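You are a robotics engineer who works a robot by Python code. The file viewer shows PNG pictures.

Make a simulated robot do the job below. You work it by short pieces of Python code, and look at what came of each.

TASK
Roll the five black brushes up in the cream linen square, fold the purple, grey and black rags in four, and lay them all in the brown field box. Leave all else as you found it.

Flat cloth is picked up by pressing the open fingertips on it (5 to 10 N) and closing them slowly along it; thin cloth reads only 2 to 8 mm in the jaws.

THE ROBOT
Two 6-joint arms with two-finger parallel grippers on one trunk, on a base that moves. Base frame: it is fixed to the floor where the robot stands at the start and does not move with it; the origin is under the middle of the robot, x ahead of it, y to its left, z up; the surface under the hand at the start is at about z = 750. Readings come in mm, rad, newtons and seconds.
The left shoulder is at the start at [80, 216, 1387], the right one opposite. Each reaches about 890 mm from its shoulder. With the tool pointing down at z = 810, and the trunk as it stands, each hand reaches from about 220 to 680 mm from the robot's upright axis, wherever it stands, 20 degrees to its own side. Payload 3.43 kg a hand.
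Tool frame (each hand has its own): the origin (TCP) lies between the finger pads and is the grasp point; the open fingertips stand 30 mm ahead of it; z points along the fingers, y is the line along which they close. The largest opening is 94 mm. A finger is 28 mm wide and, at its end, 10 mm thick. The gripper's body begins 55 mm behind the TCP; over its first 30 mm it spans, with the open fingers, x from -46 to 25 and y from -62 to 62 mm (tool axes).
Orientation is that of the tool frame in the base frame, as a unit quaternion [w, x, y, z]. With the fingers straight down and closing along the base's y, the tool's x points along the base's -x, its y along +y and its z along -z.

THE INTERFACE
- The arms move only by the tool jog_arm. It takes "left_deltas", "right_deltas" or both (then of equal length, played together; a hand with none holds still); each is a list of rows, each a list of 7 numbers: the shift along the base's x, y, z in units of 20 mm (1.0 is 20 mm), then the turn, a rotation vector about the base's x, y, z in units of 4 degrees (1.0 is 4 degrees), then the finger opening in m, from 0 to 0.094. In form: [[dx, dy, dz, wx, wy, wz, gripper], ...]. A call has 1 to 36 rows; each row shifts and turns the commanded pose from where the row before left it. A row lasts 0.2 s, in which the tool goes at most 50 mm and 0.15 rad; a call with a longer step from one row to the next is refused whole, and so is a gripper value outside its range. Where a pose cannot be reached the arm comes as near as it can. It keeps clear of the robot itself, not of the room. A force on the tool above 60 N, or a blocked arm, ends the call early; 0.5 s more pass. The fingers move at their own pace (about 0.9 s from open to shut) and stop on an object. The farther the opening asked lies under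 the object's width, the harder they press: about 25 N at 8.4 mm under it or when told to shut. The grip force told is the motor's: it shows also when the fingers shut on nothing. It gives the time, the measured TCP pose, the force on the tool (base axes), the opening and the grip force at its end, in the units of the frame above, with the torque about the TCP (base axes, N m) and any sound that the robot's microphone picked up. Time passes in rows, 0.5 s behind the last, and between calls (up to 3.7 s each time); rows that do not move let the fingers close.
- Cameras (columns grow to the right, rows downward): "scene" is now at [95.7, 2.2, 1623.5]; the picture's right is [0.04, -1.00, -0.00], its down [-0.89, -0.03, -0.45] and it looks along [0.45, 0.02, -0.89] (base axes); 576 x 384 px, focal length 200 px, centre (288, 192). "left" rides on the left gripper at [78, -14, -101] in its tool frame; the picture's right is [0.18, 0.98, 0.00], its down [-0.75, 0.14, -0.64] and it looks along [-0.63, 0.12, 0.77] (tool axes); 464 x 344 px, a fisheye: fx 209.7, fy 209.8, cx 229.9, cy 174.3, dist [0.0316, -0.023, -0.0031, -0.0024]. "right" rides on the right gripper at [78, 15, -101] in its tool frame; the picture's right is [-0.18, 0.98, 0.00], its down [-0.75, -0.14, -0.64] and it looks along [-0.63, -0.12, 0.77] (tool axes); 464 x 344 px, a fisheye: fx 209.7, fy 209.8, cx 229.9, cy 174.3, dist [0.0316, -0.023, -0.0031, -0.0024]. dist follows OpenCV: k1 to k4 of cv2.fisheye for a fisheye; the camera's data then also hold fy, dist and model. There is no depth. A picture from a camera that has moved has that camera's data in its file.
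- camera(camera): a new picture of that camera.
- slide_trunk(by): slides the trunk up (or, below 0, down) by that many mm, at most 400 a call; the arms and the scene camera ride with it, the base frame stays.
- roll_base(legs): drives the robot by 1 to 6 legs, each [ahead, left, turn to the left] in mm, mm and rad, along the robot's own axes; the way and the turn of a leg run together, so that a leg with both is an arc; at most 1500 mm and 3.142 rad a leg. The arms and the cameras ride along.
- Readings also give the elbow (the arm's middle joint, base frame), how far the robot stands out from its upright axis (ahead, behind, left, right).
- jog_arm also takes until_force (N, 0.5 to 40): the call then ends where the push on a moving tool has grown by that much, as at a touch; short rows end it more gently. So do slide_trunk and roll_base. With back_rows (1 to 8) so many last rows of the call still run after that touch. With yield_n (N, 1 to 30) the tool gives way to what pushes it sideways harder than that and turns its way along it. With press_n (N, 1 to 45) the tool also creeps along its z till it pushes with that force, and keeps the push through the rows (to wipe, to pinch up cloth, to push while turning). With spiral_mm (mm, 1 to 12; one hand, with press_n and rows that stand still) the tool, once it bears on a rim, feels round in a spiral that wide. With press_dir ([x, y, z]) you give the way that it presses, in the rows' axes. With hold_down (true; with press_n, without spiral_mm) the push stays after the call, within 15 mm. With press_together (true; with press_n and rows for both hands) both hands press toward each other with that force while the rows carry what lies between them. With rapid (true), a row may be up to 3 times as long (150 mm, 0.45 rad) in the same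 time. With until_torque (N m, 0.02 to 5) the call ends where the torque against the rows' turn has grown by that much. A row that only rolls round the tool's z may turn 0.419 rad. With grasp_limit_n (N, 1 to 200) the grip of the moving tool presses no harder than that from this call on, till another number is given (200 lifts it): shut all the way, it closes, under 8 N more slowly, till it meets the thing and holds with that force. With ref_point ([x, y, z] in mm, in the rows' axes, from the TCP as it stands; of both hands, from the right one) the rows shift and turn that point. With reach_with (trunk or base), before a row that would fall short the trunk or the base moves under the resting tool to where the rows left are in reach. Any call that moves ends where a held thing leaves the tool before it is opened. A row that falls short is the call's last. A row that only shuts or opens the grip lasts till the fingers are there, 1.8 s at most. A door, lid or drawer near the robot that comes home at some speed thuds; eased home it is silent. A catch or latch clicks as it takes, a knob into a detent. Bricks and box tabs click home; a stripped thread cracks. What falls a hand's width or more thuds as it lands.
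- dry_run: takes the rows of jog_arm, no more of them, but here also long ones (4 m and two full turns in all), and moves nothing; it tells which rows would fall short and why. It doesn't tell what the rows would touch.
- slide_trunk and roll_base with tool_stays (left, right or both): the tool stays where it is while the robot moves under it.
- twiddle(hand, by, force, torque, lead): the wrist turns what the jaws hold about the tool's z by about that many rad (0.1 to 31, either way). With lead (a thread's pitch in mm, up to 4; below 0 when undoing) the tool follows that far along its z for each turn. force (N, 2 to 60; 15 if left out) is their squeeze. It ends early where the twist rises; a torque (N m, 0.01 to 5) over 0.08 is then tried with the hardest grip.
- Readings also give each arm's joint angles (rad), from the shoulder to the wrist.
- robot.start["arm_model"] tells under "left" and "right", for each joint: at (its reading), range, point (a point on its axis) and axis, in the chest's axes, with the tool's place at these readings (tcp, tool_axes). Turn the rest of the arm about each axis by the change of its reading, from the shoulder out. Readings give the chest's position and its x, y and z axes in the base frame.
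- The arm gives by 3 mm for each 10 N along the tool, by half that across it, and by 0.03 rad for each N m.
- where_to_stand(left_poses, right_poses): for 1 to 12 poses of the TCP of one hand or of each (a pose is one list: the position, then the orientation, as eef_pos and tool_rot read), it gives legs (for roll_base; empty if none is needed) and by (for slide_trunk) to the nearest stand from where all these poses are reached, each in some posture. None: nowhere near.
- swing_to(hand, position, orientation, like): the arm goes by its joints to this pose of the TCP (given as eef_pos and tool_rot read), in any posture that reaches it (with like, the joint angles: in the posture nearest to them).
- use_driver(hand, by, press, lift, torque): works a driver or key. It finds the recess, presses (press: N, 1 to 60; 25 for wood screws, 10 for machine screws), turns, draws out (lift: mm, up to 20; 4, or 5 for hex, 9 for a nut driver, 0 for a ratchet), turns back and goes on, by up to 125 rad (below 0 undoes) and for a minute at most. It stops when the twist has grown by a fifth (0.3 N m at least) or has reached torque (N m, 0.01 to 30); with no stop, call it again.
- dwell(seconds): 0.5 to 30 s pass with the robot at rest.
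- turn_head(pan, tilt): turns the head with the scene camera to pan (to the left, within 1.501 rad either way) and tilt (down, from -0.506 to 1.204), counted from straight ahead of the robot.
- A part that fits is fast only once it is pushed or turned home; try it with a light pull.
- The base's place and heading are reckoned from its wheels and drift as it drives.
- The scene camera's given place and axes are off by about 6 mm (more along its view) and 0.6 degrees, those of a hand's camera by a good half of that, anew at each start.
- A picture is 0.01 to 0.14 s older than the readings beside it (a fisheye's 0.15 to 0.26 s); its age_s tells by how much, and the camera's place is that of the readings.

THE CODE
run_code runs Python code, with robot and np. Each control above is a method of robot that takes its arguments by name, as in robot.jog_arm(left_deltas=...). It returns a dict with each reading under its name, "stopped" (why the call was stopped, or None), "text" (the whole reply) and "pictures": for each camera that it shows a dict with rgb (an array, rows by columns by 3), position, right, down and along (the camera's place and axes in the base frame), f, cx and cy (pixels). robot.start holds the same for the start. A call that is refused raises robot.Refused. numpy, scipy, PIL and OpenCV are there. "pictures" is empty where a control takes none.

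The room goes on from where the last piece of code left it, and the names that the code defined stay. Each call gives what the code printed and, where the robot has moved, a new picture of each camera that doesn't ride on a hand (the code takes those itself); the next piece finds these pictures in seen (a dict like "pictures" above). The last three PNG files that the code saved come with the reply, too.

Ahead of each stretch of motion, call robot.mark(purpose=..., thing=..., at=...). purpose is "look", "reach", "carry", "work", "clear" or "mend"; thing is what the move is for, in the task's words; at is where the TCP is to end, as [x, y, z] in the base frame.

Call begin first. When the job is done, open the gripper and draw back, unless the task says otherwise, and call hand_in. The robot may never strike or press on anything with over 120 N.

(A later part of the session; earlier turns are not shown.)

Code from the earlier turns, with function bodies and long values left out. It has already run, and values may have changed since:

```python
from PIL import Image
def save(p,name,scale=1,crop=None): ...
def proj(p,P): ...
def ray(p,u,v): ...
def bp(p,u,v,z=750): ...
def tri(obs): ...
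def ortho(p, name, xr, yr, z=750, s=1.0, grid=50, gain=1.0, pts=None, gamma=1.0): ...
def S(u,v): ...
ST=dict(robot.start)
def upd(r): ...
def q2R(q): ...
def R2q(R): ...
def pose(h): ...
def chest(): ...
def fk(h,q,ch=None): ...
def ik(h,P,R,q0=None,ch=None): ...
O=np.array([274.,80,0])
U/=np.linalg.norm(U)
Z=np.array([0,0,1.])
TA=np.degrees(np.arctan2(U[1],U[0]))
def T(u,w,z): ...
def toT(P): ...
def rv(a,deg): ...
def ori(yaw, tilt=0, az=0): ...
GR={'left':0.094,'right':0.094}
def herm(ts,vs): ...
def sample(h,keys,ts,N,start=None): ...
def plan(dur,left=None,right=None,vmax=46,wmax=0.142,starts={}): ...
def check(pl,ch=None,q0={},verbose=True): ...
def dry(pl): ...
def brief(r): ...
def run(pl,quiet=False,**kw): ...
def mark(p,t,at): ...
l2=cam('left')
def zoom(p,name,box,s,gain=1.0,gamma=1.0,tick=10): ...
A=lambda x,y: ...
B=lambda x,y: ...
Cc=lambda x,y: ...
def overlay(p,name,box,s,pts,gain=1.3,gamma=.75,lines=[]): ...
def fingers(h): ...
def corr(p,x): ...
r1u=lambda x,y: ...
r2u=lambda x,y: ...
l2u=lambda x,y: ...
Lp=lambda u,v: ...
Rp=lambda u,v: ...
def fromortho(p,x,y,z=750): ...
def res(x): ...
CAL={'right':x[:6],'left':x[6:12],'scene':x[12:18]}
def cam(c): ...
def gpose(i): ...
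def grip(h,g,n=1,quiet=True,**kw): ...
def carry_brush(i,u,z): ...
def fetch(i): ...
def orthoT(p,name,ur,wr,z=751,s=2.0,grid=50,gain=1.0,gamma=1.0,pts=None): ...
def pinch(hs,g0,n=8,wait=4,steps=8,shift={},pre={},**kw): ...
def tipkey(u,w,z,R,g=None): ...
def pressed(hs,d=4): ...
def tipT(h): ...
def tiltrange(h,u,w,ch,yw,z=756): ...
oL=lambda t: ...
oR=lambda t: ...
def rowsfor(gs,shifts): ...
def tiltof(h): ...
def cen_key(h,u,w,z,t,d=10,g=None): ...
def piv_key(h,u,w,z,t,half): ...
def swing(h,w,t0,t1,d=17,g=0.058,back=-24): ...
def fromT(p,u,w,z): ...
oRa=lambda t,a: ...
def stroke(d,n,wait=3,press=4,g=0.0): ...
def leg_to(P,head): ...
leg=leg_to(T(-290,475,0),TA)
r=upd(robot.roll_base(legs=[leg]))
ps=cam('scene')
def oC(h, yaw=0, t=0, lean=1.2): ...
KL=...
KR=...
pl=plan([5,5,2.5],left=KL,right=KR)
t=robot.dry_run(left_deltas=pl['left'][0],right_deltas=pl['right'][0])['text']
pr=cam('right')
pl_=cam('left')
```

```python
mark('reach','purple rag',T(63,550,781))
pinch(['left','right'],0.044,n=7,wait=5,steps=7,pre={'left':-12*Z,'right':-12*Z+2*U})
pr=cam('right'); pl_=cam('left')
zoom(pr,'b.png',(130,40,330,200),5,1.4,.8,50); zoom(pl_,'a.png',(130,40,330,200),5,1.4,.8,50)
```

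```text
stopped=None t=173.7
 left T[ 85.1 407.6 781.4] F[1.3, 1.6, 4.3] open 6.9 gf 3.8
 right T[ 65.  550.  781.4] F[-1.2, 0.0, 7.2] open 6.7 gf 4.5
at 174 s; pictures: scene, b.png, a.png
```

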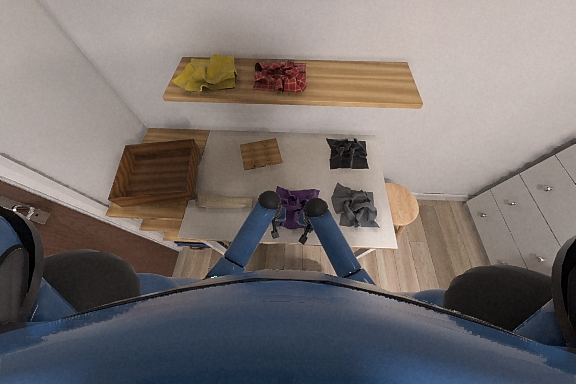

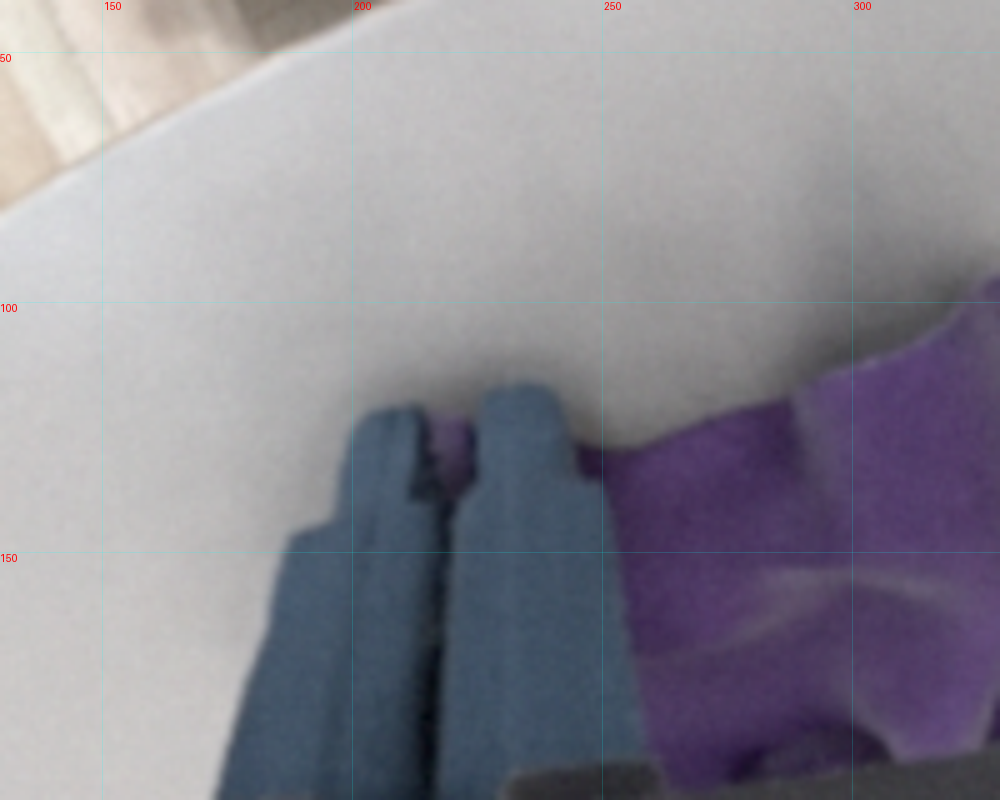

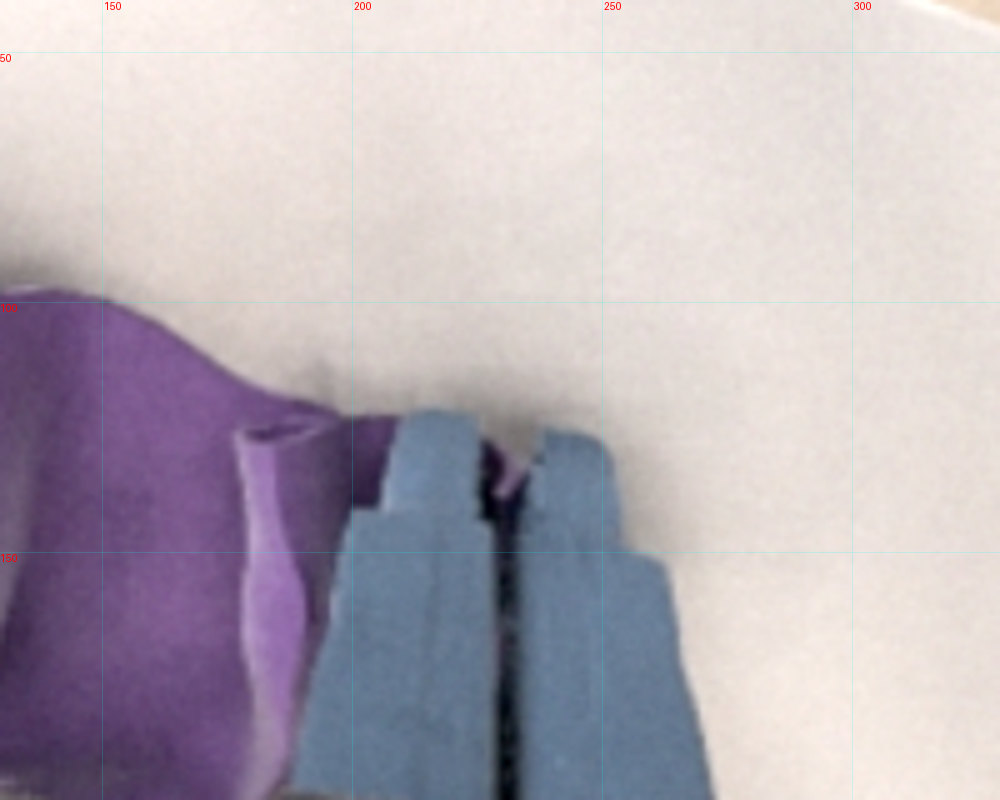

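```python
r=grip(['left','right'],0,n=2,quiet=False,grasp_limit_n=200)
pr=cam('right'); pl_=cam('left')
zoom(pr,'b.png',(130,40,330,200),4,1.4,.8,50); zoom(pl_,'a.png',(130,40,330,200),4,1.4,.8,50)
```

```text
stopped=None t=174.2
 left T[ 85.1 407.6 781.4] F[1.3, 1.7, 5.4] open 6.9 gf 4.3
 right T[ 65.  550.  781.4] F[-1.3, 0.0, 7.0] open 6.7 gf 4.0
at 174 s; pictures: scene, b.png, a.png
```

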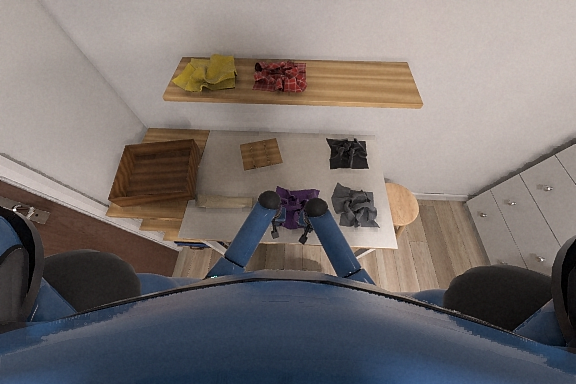

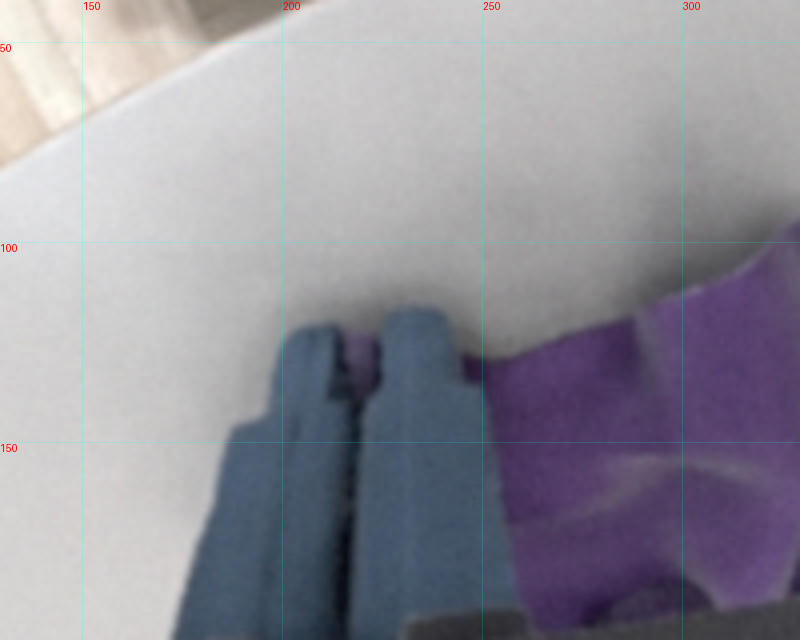

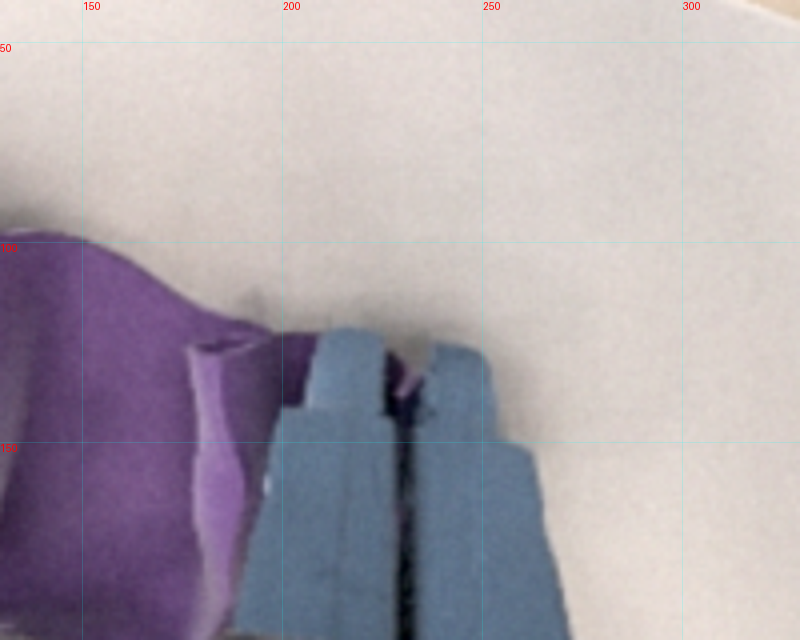

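```python
KL=[tipkey(86,405,775,oC('left',0,1,0)),tipkey(110,388,930,oC('left',0,16,0))]
KR=[tipkey(68,552,775,oC('right',-10,1,0)),tipkey(110,560,930,oC('right',0,16,0))]
pl=plan([3,7],left=KL,right=KR,starts=pressed(['left','right'],2.5)); check(pl)
mark('work','purple rag',KR[-1][0]); run(pl); print(tipT('left'),tipT('right'))
pr=cam('right'); pl_=cam('left'); ps=cam('scene')
def up(p,name,s=2.3,gain=1.3,gamma=.85):
    a=np.clip(255*(p['rgb']/255.*gain)**gamma,0,255).astype(np.uint8)
    Image.fromarray(a[:240]).rotate(180).resize((int(464*s),int(240*s)),Image.BICUBIC).save(name)
up(pl_,'a.png'); up(pr,'b.png'); zoom(ps,'c.png',(230,150,360,260),8,1.2,.85,1000)
```

```text
left rows 10 ikerr 0.0 shelf 259 elbow z 1003 maxdq 0.1 q5min 1.61 qend [-0.46 -0.08  0.    2.27 -0.13 -1.93  0.39]
right rows 10 ikerr 0.0 shelf 271 elbow z 1003 maxdq 0.09 q5min 1.61 qend [-0.47 -0.08  0.    2.26 -0.13 -1.93  0.41]
stopped=None t=177.4
 left T[101.3 387.1 958.1] F[0.8, -0.9, -2.7] open 2.5 gf 24.9
 right T[101.7 559.7 957.6] F[2.0, -1.6, -0.8] open 3.2 gf 24.7
[109.14983911 386.94483674 929.14786236] [109.79134625 559.77226331 928.70019422]
at 177 s; pictures: scene, a.png, b.png, c.png
```

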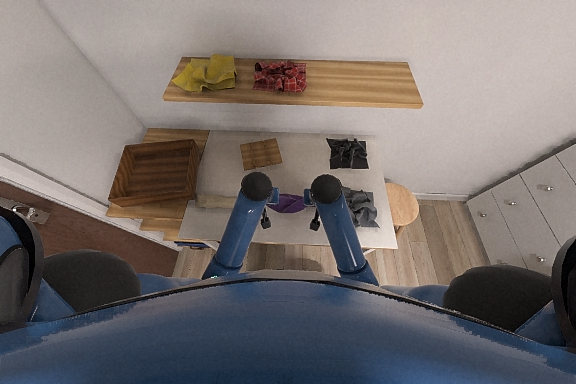

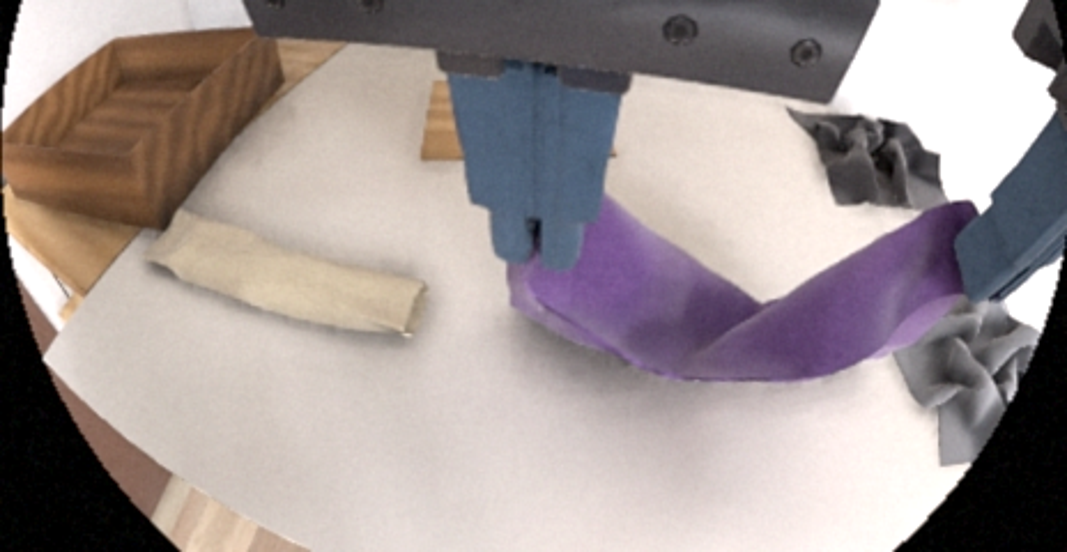

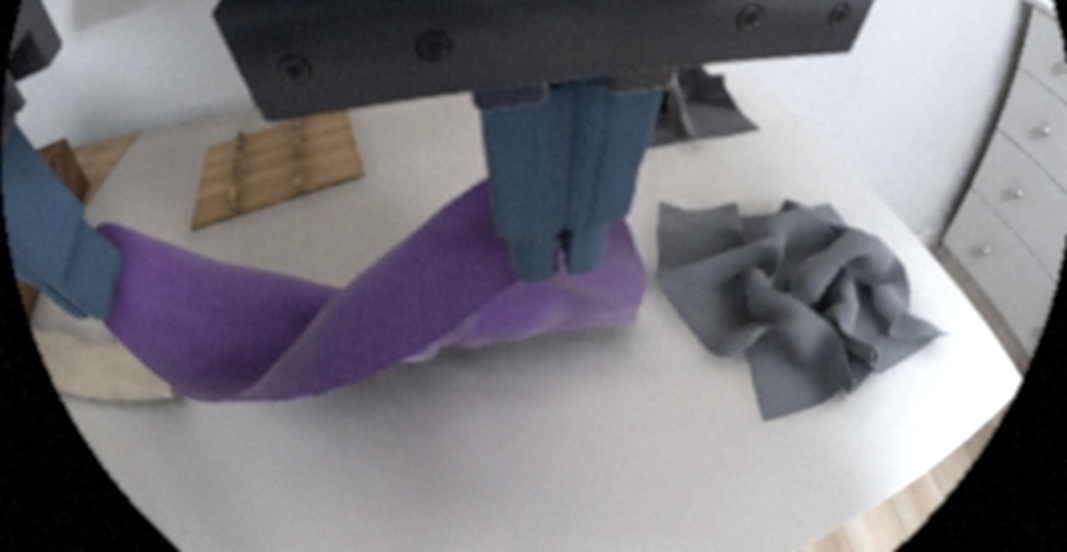

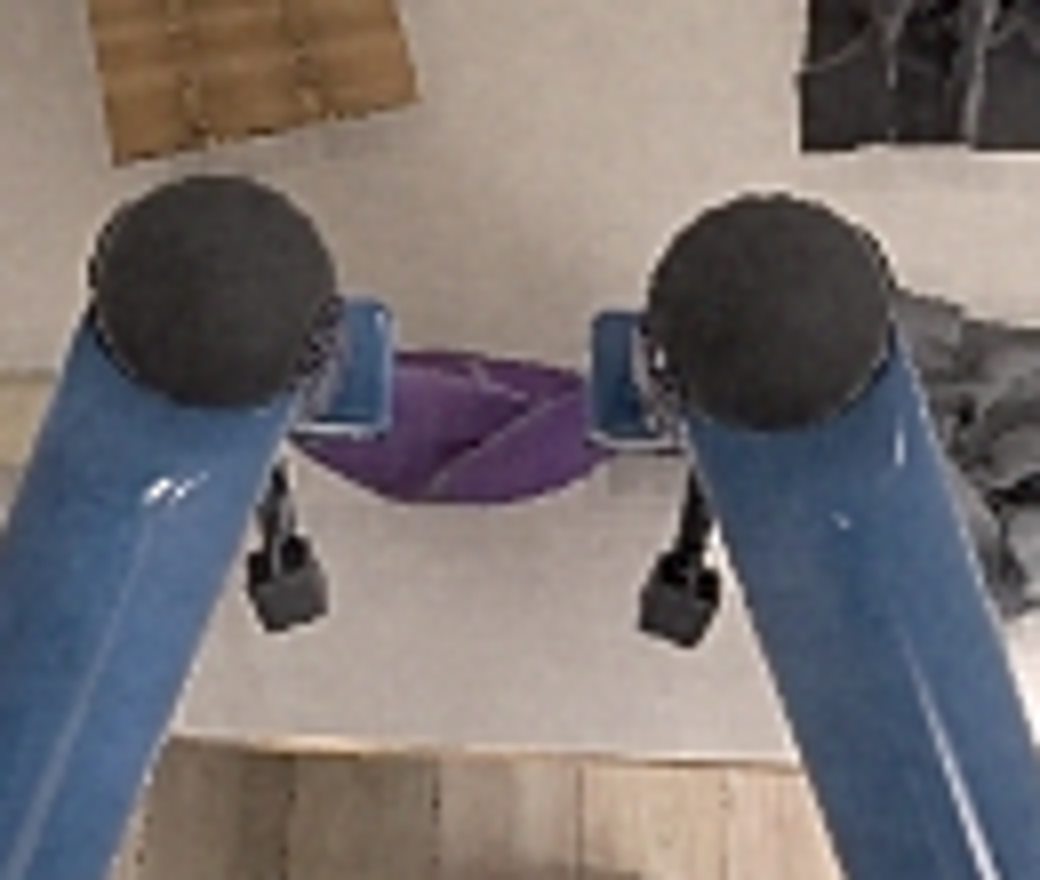

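```python
pr=cam('right'); pl_=cam('left'); ps=cam('scene')
UP=lambda p,x,y,s=2.3:(p,463.5-x/s,239.5-y/s)
X,e=tri([UP(pl_,684,377),UP(pr,243,399)]); print(toT(X).round(1),e)
X2,e=tri([UP(pl_,684,377),UP(pr,243,399),(ps,230+428/8,150+497/8)]); print(toT(X2).round(1),e)
a=T(*tipT('left'))-8*U; b=T(*tipT('right'))-8*U
print(np.linalg.norm(X-a),np.linalg.norm(X-b),np.linalg.norm(a-b), ST['left_opening'],ST['right_opening'],GR)
```

```text
[ 87.5 441.6 888.4] [0.7, 0.7]
[ 85.9 443.2 889.3] [1.9, 1.7, 3.0]
69.53524607087623 125.62933934524715 172.8291969293065 2.5 3.2 {'left': np.float64(0.0), 'right': np.float64(0.0)}
at 177 s; pictures: none, as the robot has not moved
```

```python
KL=[tipkey(118,378,990,oC('left',0,27,0)),tipkey(120,373,1050,oC('left',0,35,0))]
KR=[tipkey(118,569,990,oC('right',0,27,0)),tipkey(120,574,1050,oC('right',0,35,0))]
pl=plan([3,4],left=KL,right=KR); check(pl)
t=robot.dry_run(left_deltas=pl['left'][0],right_deltas=pl['right'][0])['text']; print(t); assert 'every row' in t
mark('work','purple rag',KR[-1][0]); run(pl); print(tipT('left'),tipT('right'))
pr=cam('right'); pl_=cam('left'); ps=cam('scene')
up(pl_,'a.png'); up(pr,'b.png'); zoom(ps,'c.png',(230,140,360,250),8,1.2,.85,1000)
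```

```text
left rows 7 ikerr 7.6 shelf 275 elbow z 1003 maxdq 0.08 q5min 1.92 qend [-0.52 -0.04  0.    2.57 -0.32 -1.98  0.31]
right rows 7 ikerr 5.1 shelf 276 elbow z 1003 maxdq 0.08 q5min 1.92 qend [-0.55 -0.04  0.    2.57 -0.34 -1.98  0.33]
left hand would fall short: row 6, 7 (row 6: joint 3 at its end (1 is at the shoulder); short by 8.0 mm and 0.017 rad; the last pose is in reach with the trunk moved by 50.0 mm; with reach_with the robot looks for a place from which the rows are in reach)
right hand would fall short: row 6, 7 (row 6: joint 3 at its end (1 is at the shoulder); short by 4.0 mm and 0.017 rad; the last pose is in reach with the trunk moved by 50.0 mm; with reach_with the robot looks for a place from which the rows are in reach)
Traceback (most recent call last):
  File "code60", line 4, in <module>
    t=robot.dry_run(left_deltas=pl['left'][0],right_deltas=pl['right'][0])['text']; print(t); assert 'every row' in t
                                                                                                     ^^^^^^^^^^^^^^^^
AssertionError
at 177 s; pictures: scene
```

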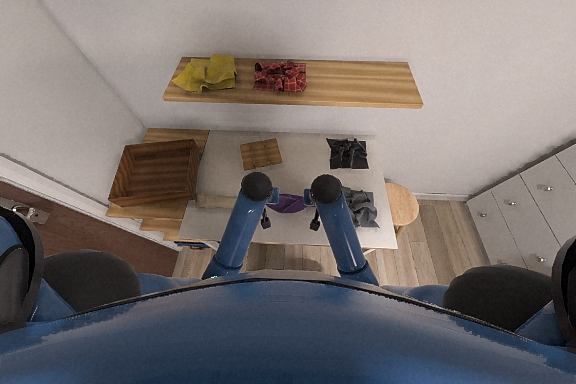

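```python
KL=[tipkey(124,378,990,oC('left',0,27,0)),tipkey(140,373,1048,oC('left',0,37,0))]
KR=[tipkey(124,569,990,oC('right',0,27,0)),tipkey(140,574,1048,oC('right',0,37,0))]
pl=plan([3,4],left=KL,right=KR); check(pl)
def ok(pl):
    t=robot.dry_run(**{h+'_deltas':o[0][:36] for h,o in pl.items()})['text']; print(t); assert 'every row' in t
ok(pl)
mark('work','purple rag',KR[-1][0]); run(pl); print(tipT('left'),tipT('right'))
pr=cam('right'); pl_=cam('left'); ps=cam('scene')
up(pl_,'a.png'); up(pr,'b.png'); zoom(ps,'c.png',(230,130,360,240),8,1.2,.85,1000)
```

```text
left rows 7 ikerr 0.0 shelf 275 elbow z 1003 maxdq 0.07 q5min 1.9 qend [-0.49 -0.05  0.    2.55 -0.3  -1.9   0.3 ]
right rows 7 ikerr 0.0 shelf 276 elbow z 1003 maxdq 0.07 q5min 1.9 qend [-0.51 -0.04  0.    2.54 -0.32 -1.9   0.32]
every row is in reach
stopped=None t=179.2
 left T[ 122.2  372.7 1072.1] F[0.2, -0.5, -0.5] open 2.5 gf 25.0
 right T[ 121.6  574.5 1072.5] F[0.9, -1.0, 0.7] open 3.2 gf 25.1
[ 140.24790827  372.63241328 1048.15768942] [ 139.7622704   574.6510135  1048.60861739]
at 180 s; pictures: scene, a.png, b.png, c.png
```

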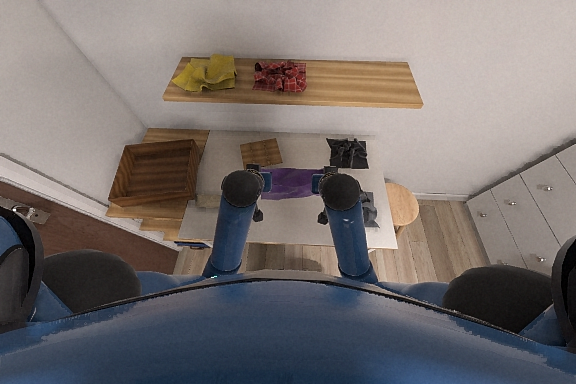

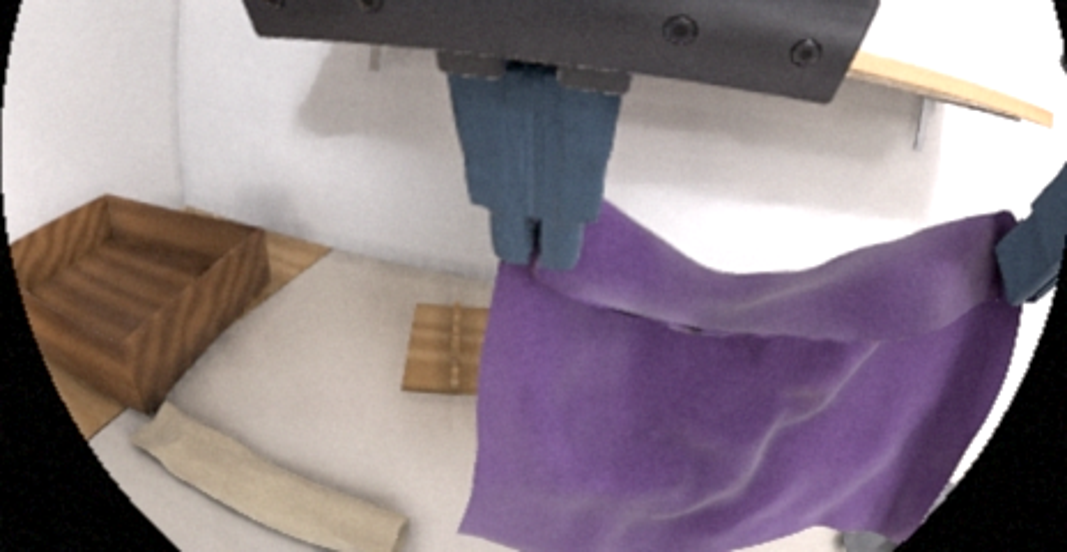

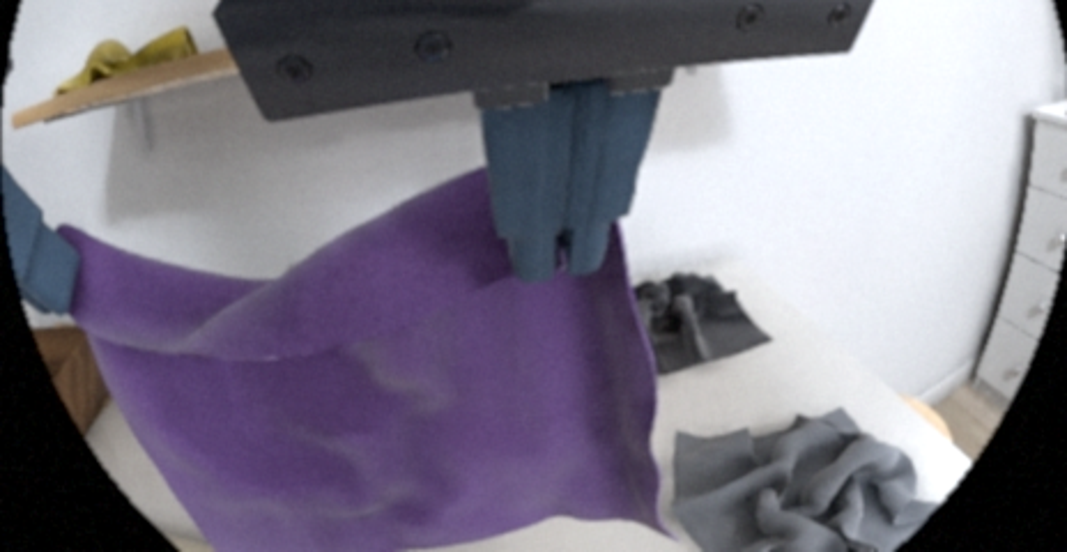

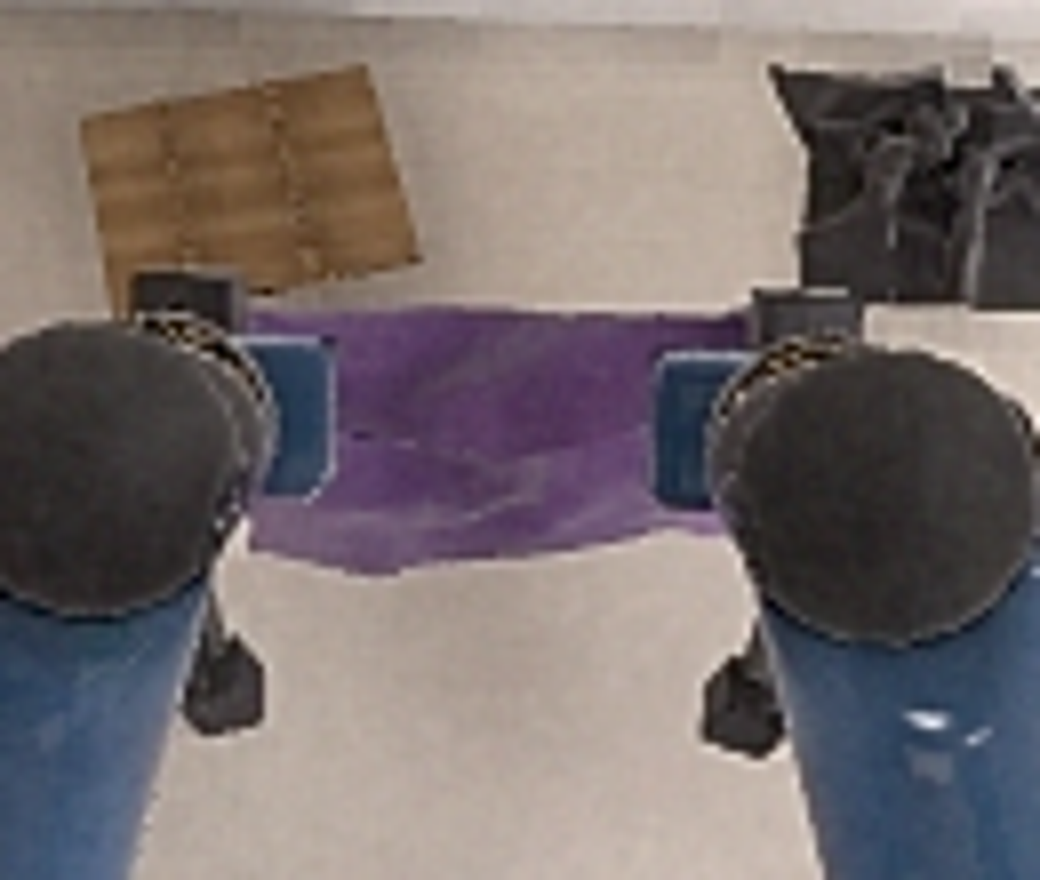

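```python
def up(p,name,s=2.3,gain=1.3,gamma=.85):
    a=np.clip(255*(p['rgb']/255.*gain)**gamma,0,255).astype(np.uint8)
    Image.fromarray(a[:240]).rotate(180).resize((int(464*s),int(240*s)),Image.BICUBIC).save(name)
def TR(*o): X,e=tri(list(o)); return toT(X).round(1),e
print('BR',TR(UP(pl_,903,541),UP(pr,676,540)))
print('notch',TR(UP(pl_,815,526),UP(pr,560,517),(ps,230+680/8,130+530/8)))
print('topmid',TR(UP(pl_,688,329),UP(pr,183,352),(ps,230+360/8,130+435/8)))
for u in(140,155,170): 
    p,a,b=UP(pl_,458,532); d=ray(p,a,b); k=(u-toT(p['position'])[0])/(d@U); print('BL',toT(p['position']+k*d).round())
print('mid',toT(bp(ps,230+380/8,130+573/8,790)).round())
```

```text
BR (array([137.2, 624.2, 859. ]), [1.2, 1.2])
notch (array([177.6, 569.9, 846.6]), [1.6, 2.4, 1.5])
topmid (array([ 139.9,  424.5, 1016.3]), [2.7, 7.7, 9.7])
BL [140. 350. 868.]
BL [155. 346. 842.]
BL [170. 343. 817.]
mid [171. 411. 790.]
at 180 s; pictures: none, as the robot has not moved
```

```python
def both(keys,wl,wr):
    return dict(left=[tipkey(u,wl,z,oC('left',0,t,0)) for u,z,t in keys],right=[tipkey(u,wr,z,oC('right',0,t,0)) for u,z,t in keys])
K=both([(66,975,27),(78,945,20),(160,872,10),(236,806,2),(190,790,0),(128,778,0)],370,577)
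pl=plan([5,2.5,4,5,3.5,4],**K); check(pl); ok(pl)
mark('work','purple rag',K['right'][-1][0]); run(pl); print(tipT('left'),tipT('right'))
pr=cam('right'); pl_=cam('left'); ps=cam('scene')
orthoT(pl_,'a.png',(40,280),(300,540),s=4,z=752,gain=1.3,grid=20); orthoT(pr,'b.png',(40,280),(420,660),s=4,z=752,gain=1.3,grid=20); orthoT(ps,'c.png',(20,320),(280,700),s=2.5,z=755,grid=20,gain=1.2)
```

```text
left rows 24 ikerr 3.5 shelf 117 elbow z 1003 maxdq 0.13 q5min 1.69 qend [-0.31  0.    0.    1.71 -0.   -1.71  0.31]
right rows 24 ikerr 1.2 shelf 117 elbow z 1003 maxdq 0.13 q5min 1.69 qend [-0.33  0.01  0.    1.71  0.   -1.71  0.33]
left hand would fall short: row 2, 3 (row 2: joint 3 at its end (1 is at the shoulder); short by 12.0 mm and 0.017 rad; another posture of the arm reaches the last pose; with reach_with the robot looks for a place from which the rows are in reach)
right hand would fall short: row 3 (row 3: joint 3 at its end (1 is at the shoulder); short by 10.0 mm and 0.017 rad; another posture of the arm reaches the last pose; with reach_with the robot looks for a place from which the rows are in reach)
Traceback (most recent call last):
  File "code63", line 4, in <module>
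    pl=plan([5,2.5,4,5,3.5,4],**K); check(pl); ok(pl)
                                               ~~^^^^
  File "code61", line 5, in ok
    t=robot.dry_run(**{h+'_deltas':o[0][:36] for h,o in pl.items()})['text']; print(t); assert 'every row' in t
                                                                                               ^^^^^^^^^^^^^^^^
AssertionError
at 182 s; pictures: scene
```

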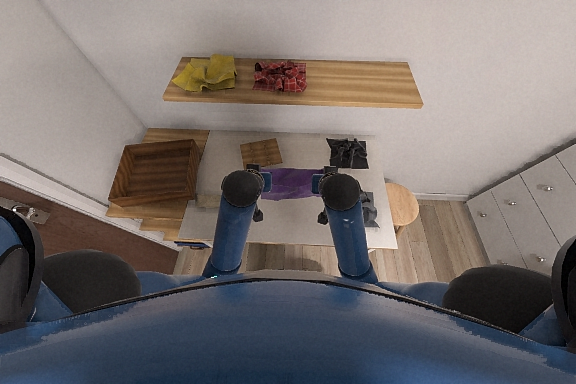

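```python
K=both([(88,972,25),(99,943,19),(180,872,10),(256,806,2),(210,790,0),(150,778,0)],370,577)
pl=plan([5,2.5,4,5,3.5,4],**K); check(pl); ok(pl)
mark('work','purple rag',K['right'][-1][0]); run(pl); print(tipT('left'),tipT('right'))
pr=cam('right'); pl_=cam('left'); ps=cam('scene')
orthoT(pl_,'a.png',(60,300),(300,540),s=4,z=752,gain=1.3,grid=20); orthoT(pr,'b.png',(60,300),(420,660),s=4,z=752,gain=1.3,grid=20); orthoT(ps,'c.png',(20,340),(280,700),s=2.5,z=755,grid=20,gain=1.2)
```

```text
left rows 24 ikerr 0.0 shelf 100 elbow z 1003 maxdq 0.13 q5min 1.66 qend [-0.29  0.06  0.    1.64 -0.   -1.7   0.29]
right rows 24 ikerr 0.0 shelf 100 elbow z 1003 maxdq 0.13 q5min 1.66 qend [-0.31  0.06  0.    1.64  0.   -1.7   0.31]
every row is in reach
stopped=None t=187.9
 left T[150.2 369.3 808.3] F[0.2, 0.6, -1.8] open 2.5 gf 24.4
 right T[150.6 577.2 808. ] F[0.4, -1.1, -1.6] open 3.2 gf 25.1
[150.35802547 369.36230419 778.30060048] [150.65072916 577.16874264 778.00011987]
at 188 s; pictures: scene, a.png, b.png, c.png
```

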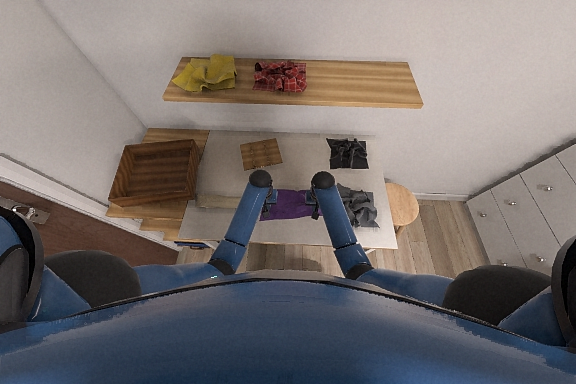

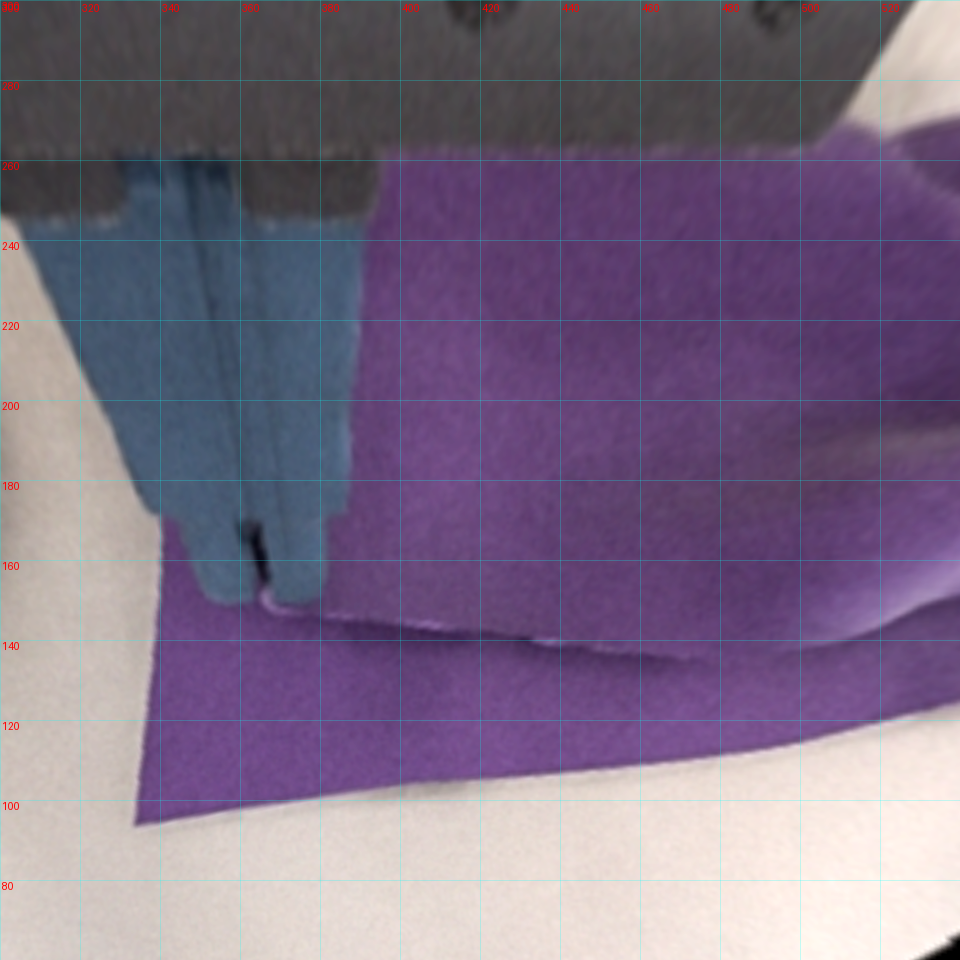

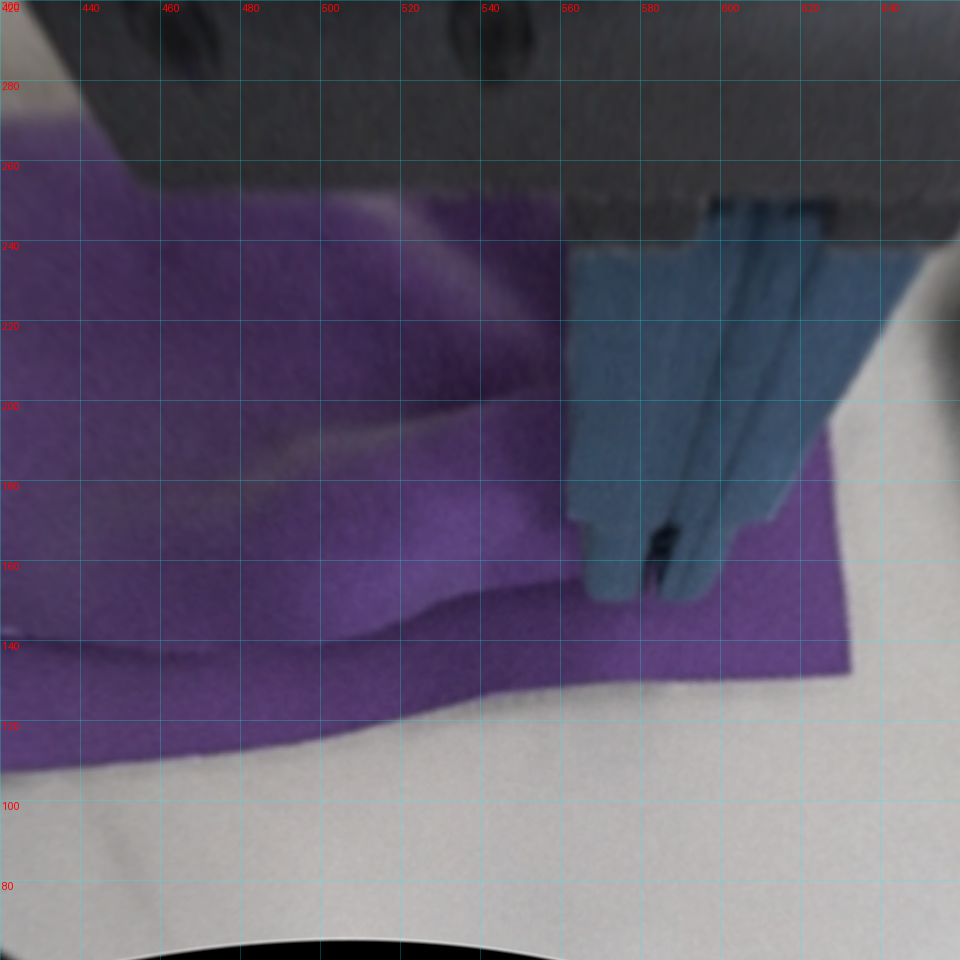

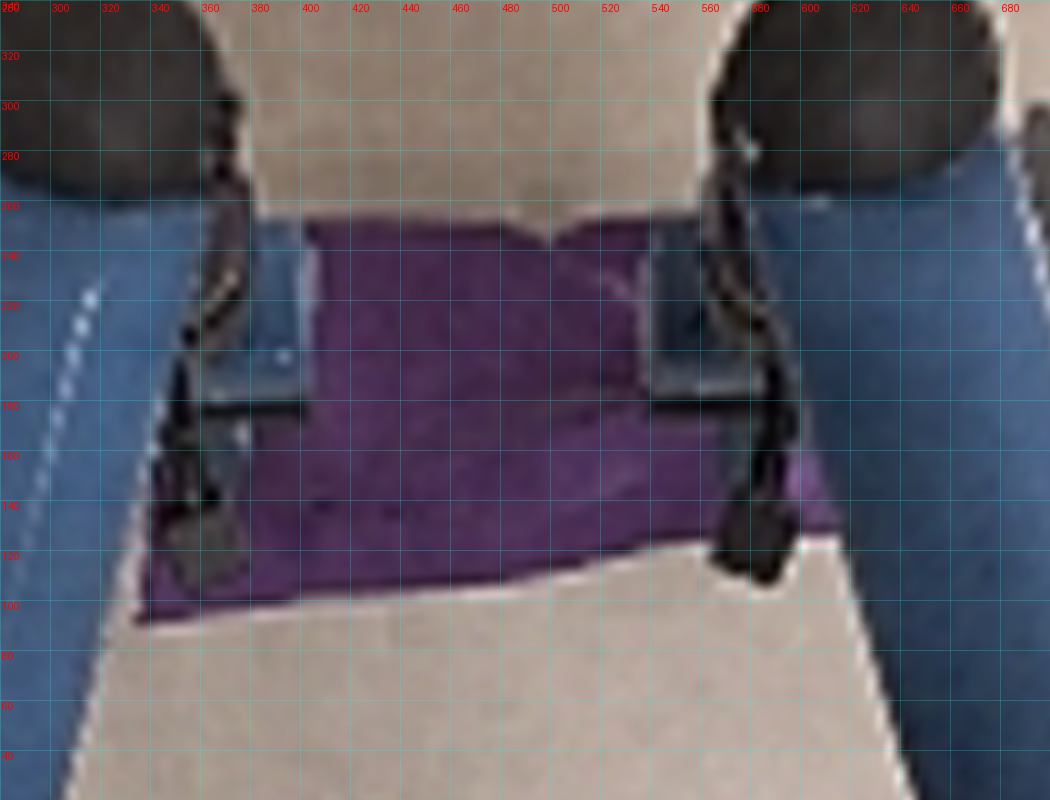

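```python
KL=[tipkey(110,373,765,oC('left',6,0,0)),tipkey(107,373,759,oC('left',7,0,0))]
KR=[tipkey(140,585,765,oC('right',5,0,0)),tipkey(138,585,759,oC('right',6,0,0))]
pl=plan([3.5,2],left=KL,right=KR)
mark('work','purple rag',KR[-1][0]); run(pl)
KL=[tipkey(105,362,760,oC('left',7,0,0),0.05),tipkey(104,356,764,oC('left',7,0,0),0.05),tipkey(104,356,830,oC('left',5,8,0),0.05)]
KR=[tipkey(139,596,760,oC('right',6,0,0),0.05),tipkey(140,602,764,oC('right',6,0,0),0.05),tipkey(135,612,830,oC('right',5,8,0),0.05)]
pl=plan([3,2,4],left=KL,right=KR)
mark('clear','purple rag',KR[-1][0]); run(pl)
pr=cam('right'); pl_=cam('left'); ps=cam('scene')
orthoT(pl_,'a.png',(60,300),(300,660),s=3.5,z=755,gain=1.3,grid=20); orthoT(pr,'b.png',(60,300),(300,660),s=3.5,z=755,gain=1.3,grid=20); orthoT(ps,'c.png',(20,340),(280,700),s=2.5,z=755,grid=20,gain=1.2)
```

```text
stopped=None t=189.9
 left T[106.6 373.  789.1] F[2.3, -1.3, -0.1] open 2.5 gf 24.4
 right T[137.3 584.6 789. ] F[0.9, -0.7, 1.8] open 3.2 gf 25.2
stopped=None t=192.2
 left T[100.3 356.  859.1] F[0.6, 0.5, -1.5] open 49.5 gf 0.2
 right T[131.8 612.6 859. ] F[1.3, -2.7, -1.2] open 49.7 gf 0.0
at 192 s; pictures: scene, a.png, b.png, c.png
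```

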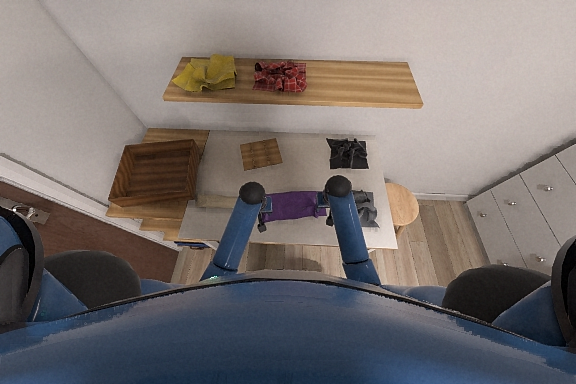

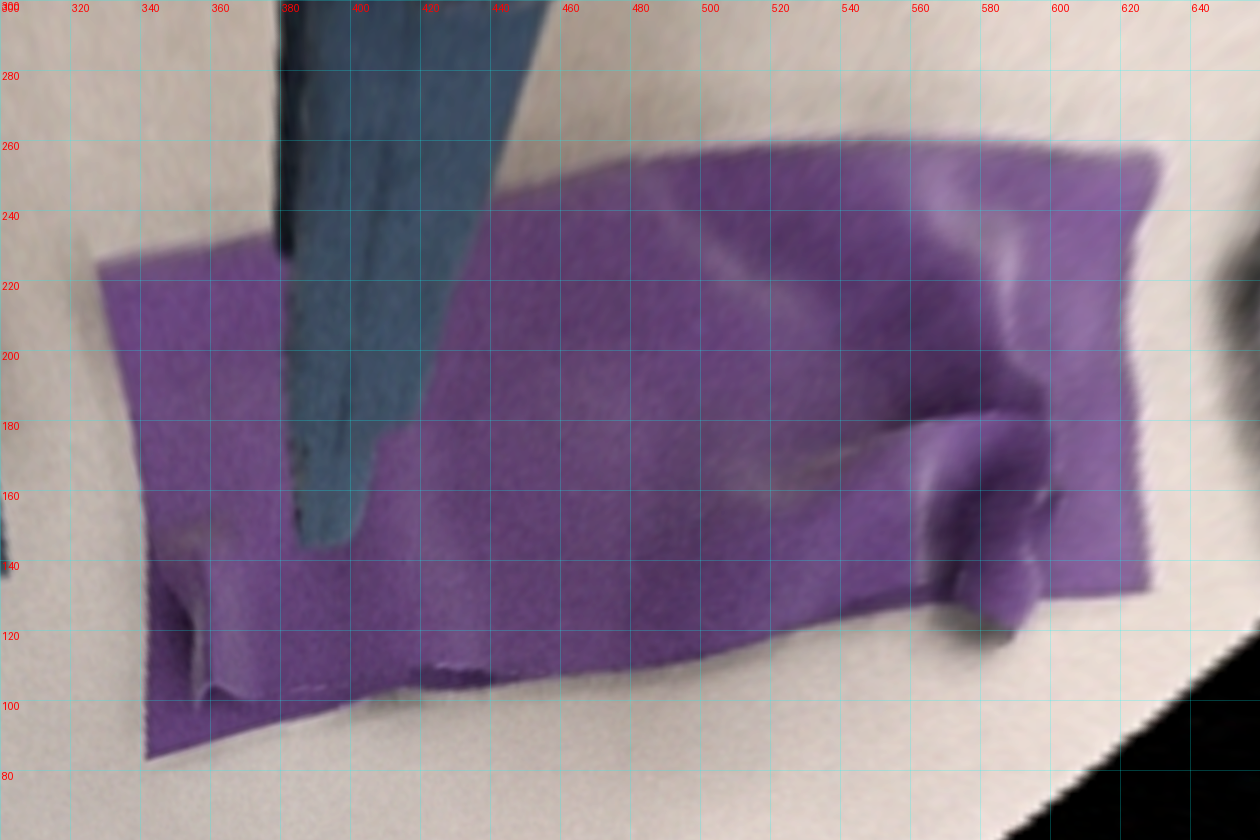

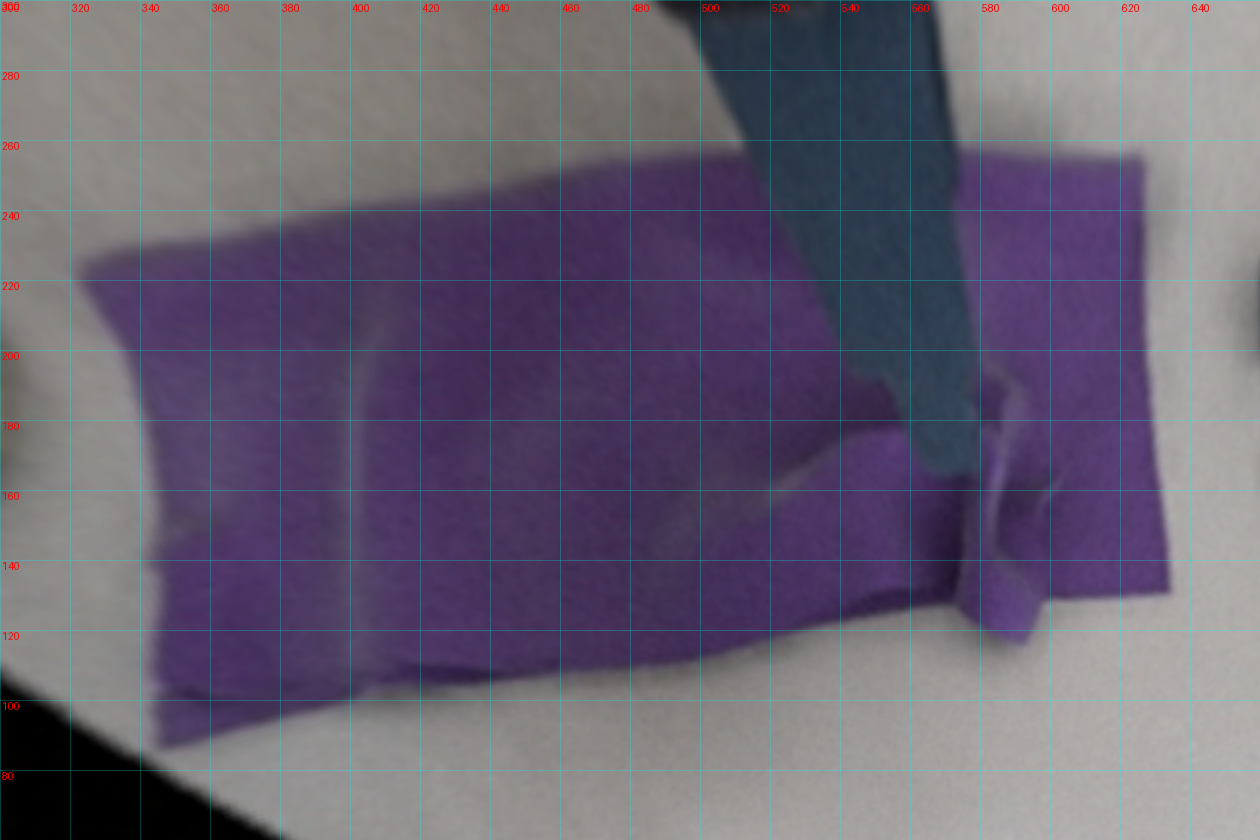

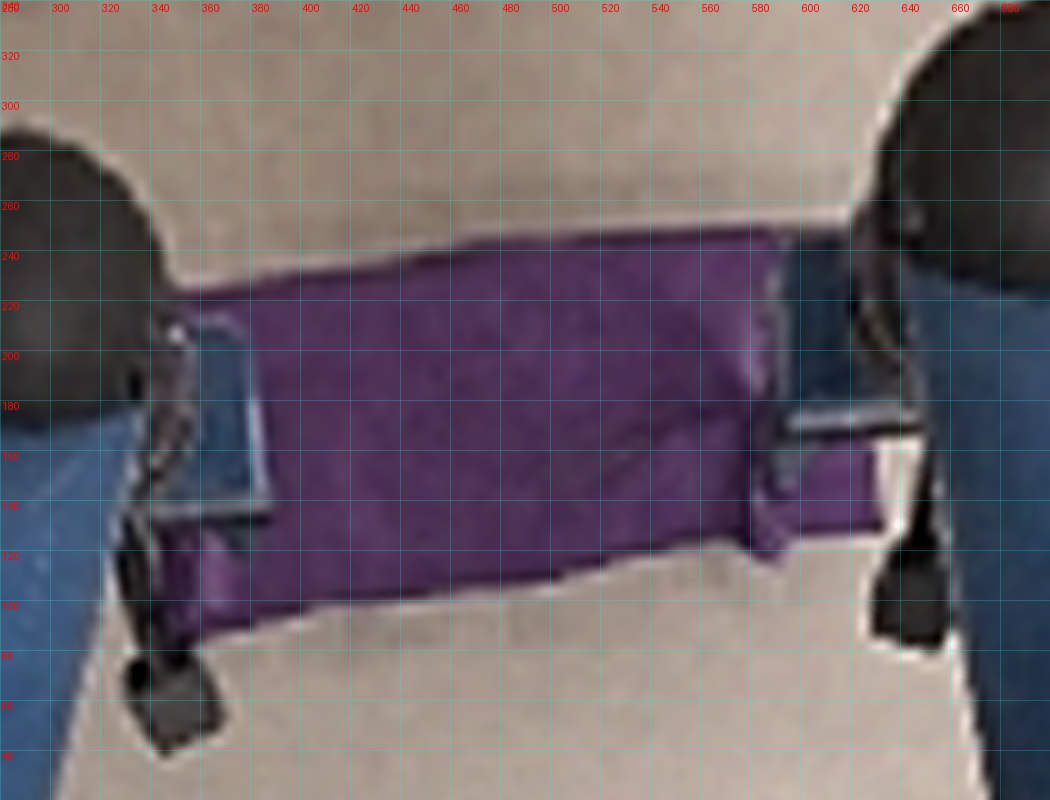

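```python
def oM(yaw,t,az): return ori(TA+yaw,t,TA+az)
def cornerkey(u,w,z,R,g,side):
    # the fingertips' lowest edge (side=+1: tool +x side) is put at u,w,z
    return (T(u,w,z)-30*R[:,2]-side*14*R[:,0],R,g)
for tn,tf in[(0,0),(8,0),(14,0),(18,0),(24,0),(18,-6)]:
    Rn=oM(4,tn,4); Rf=oM(184,tf,4)
    KL=[cornerkey(105,440,820,oM(4,tn+4,4),0.07,1),cornerkey(112,486,765,Rn,0.07,1)]
    KR=[tipkey(230,570,840,oM(100,0,0),0.07),tipkey(240,478,770,Rf,0.07)]
    pl=plan([14,12],left=KL,right=KR); print(tn,tf,robot.dry_run(left_deltas=pl['left'][0],right_deltas=pl['right'][0])['text'][:260])
check(pl)
```

```text
0 0 left hand would fall short: row 25 (row 25: the arm would meet the other arm; short by 7.0 mm and 0.0 rad; another posture of the arm reaches the last pose; with reach_with the robot looks for a place from which the rows are in reach)
right hand would fall sho
8 0 left hand would fall short: row 26 (row 26: the arm would meet the other arm; short by 6.0 mm and 0.0 rad; another posture of the arm reaches the last pose; with reach_with the robot looks for a place from which the rows are in reach)
right hand would fall sho
14 0 left hand would fall short: row 27 (row 27: the arm would meet the other arm; short by 5.0 mm and 0.0 rad; another posture of the arm reaches the last pose; with reach_with the robot looks for a place from which the rows are in reach)
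right hand would fall sho
18 0 every row is in reach
24 0 every row is in reach
18 -6 every row is in reach
left rows 30 ikerr 0.0 shelf 257 elbow z 1003 maxdq 0.03 q5min 1.43 qend [-0.71 -0.02  0.    1.67 -0.22 -1.43  0.79]
right rows 30 ikerr 0.0 shelf 92 elbow z 1003 maxdq 0.13 q5min 1.58 qend [-0.43  0.51  0.    0.97  0.04 -1.58 -2.79]
at 192 s; pictures: scene
```

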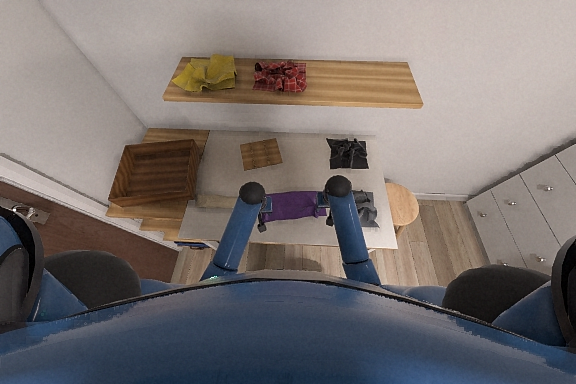

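```python
import inspect
p=cam('scene')
orthoT(p,'o1.png',(0,620),(250,950),z=752,s=1.5)
zoom(p,'s1.png',(0,0,576,384),2)
```

```text
at 192 s; pictures: o1.png, s1.png
```

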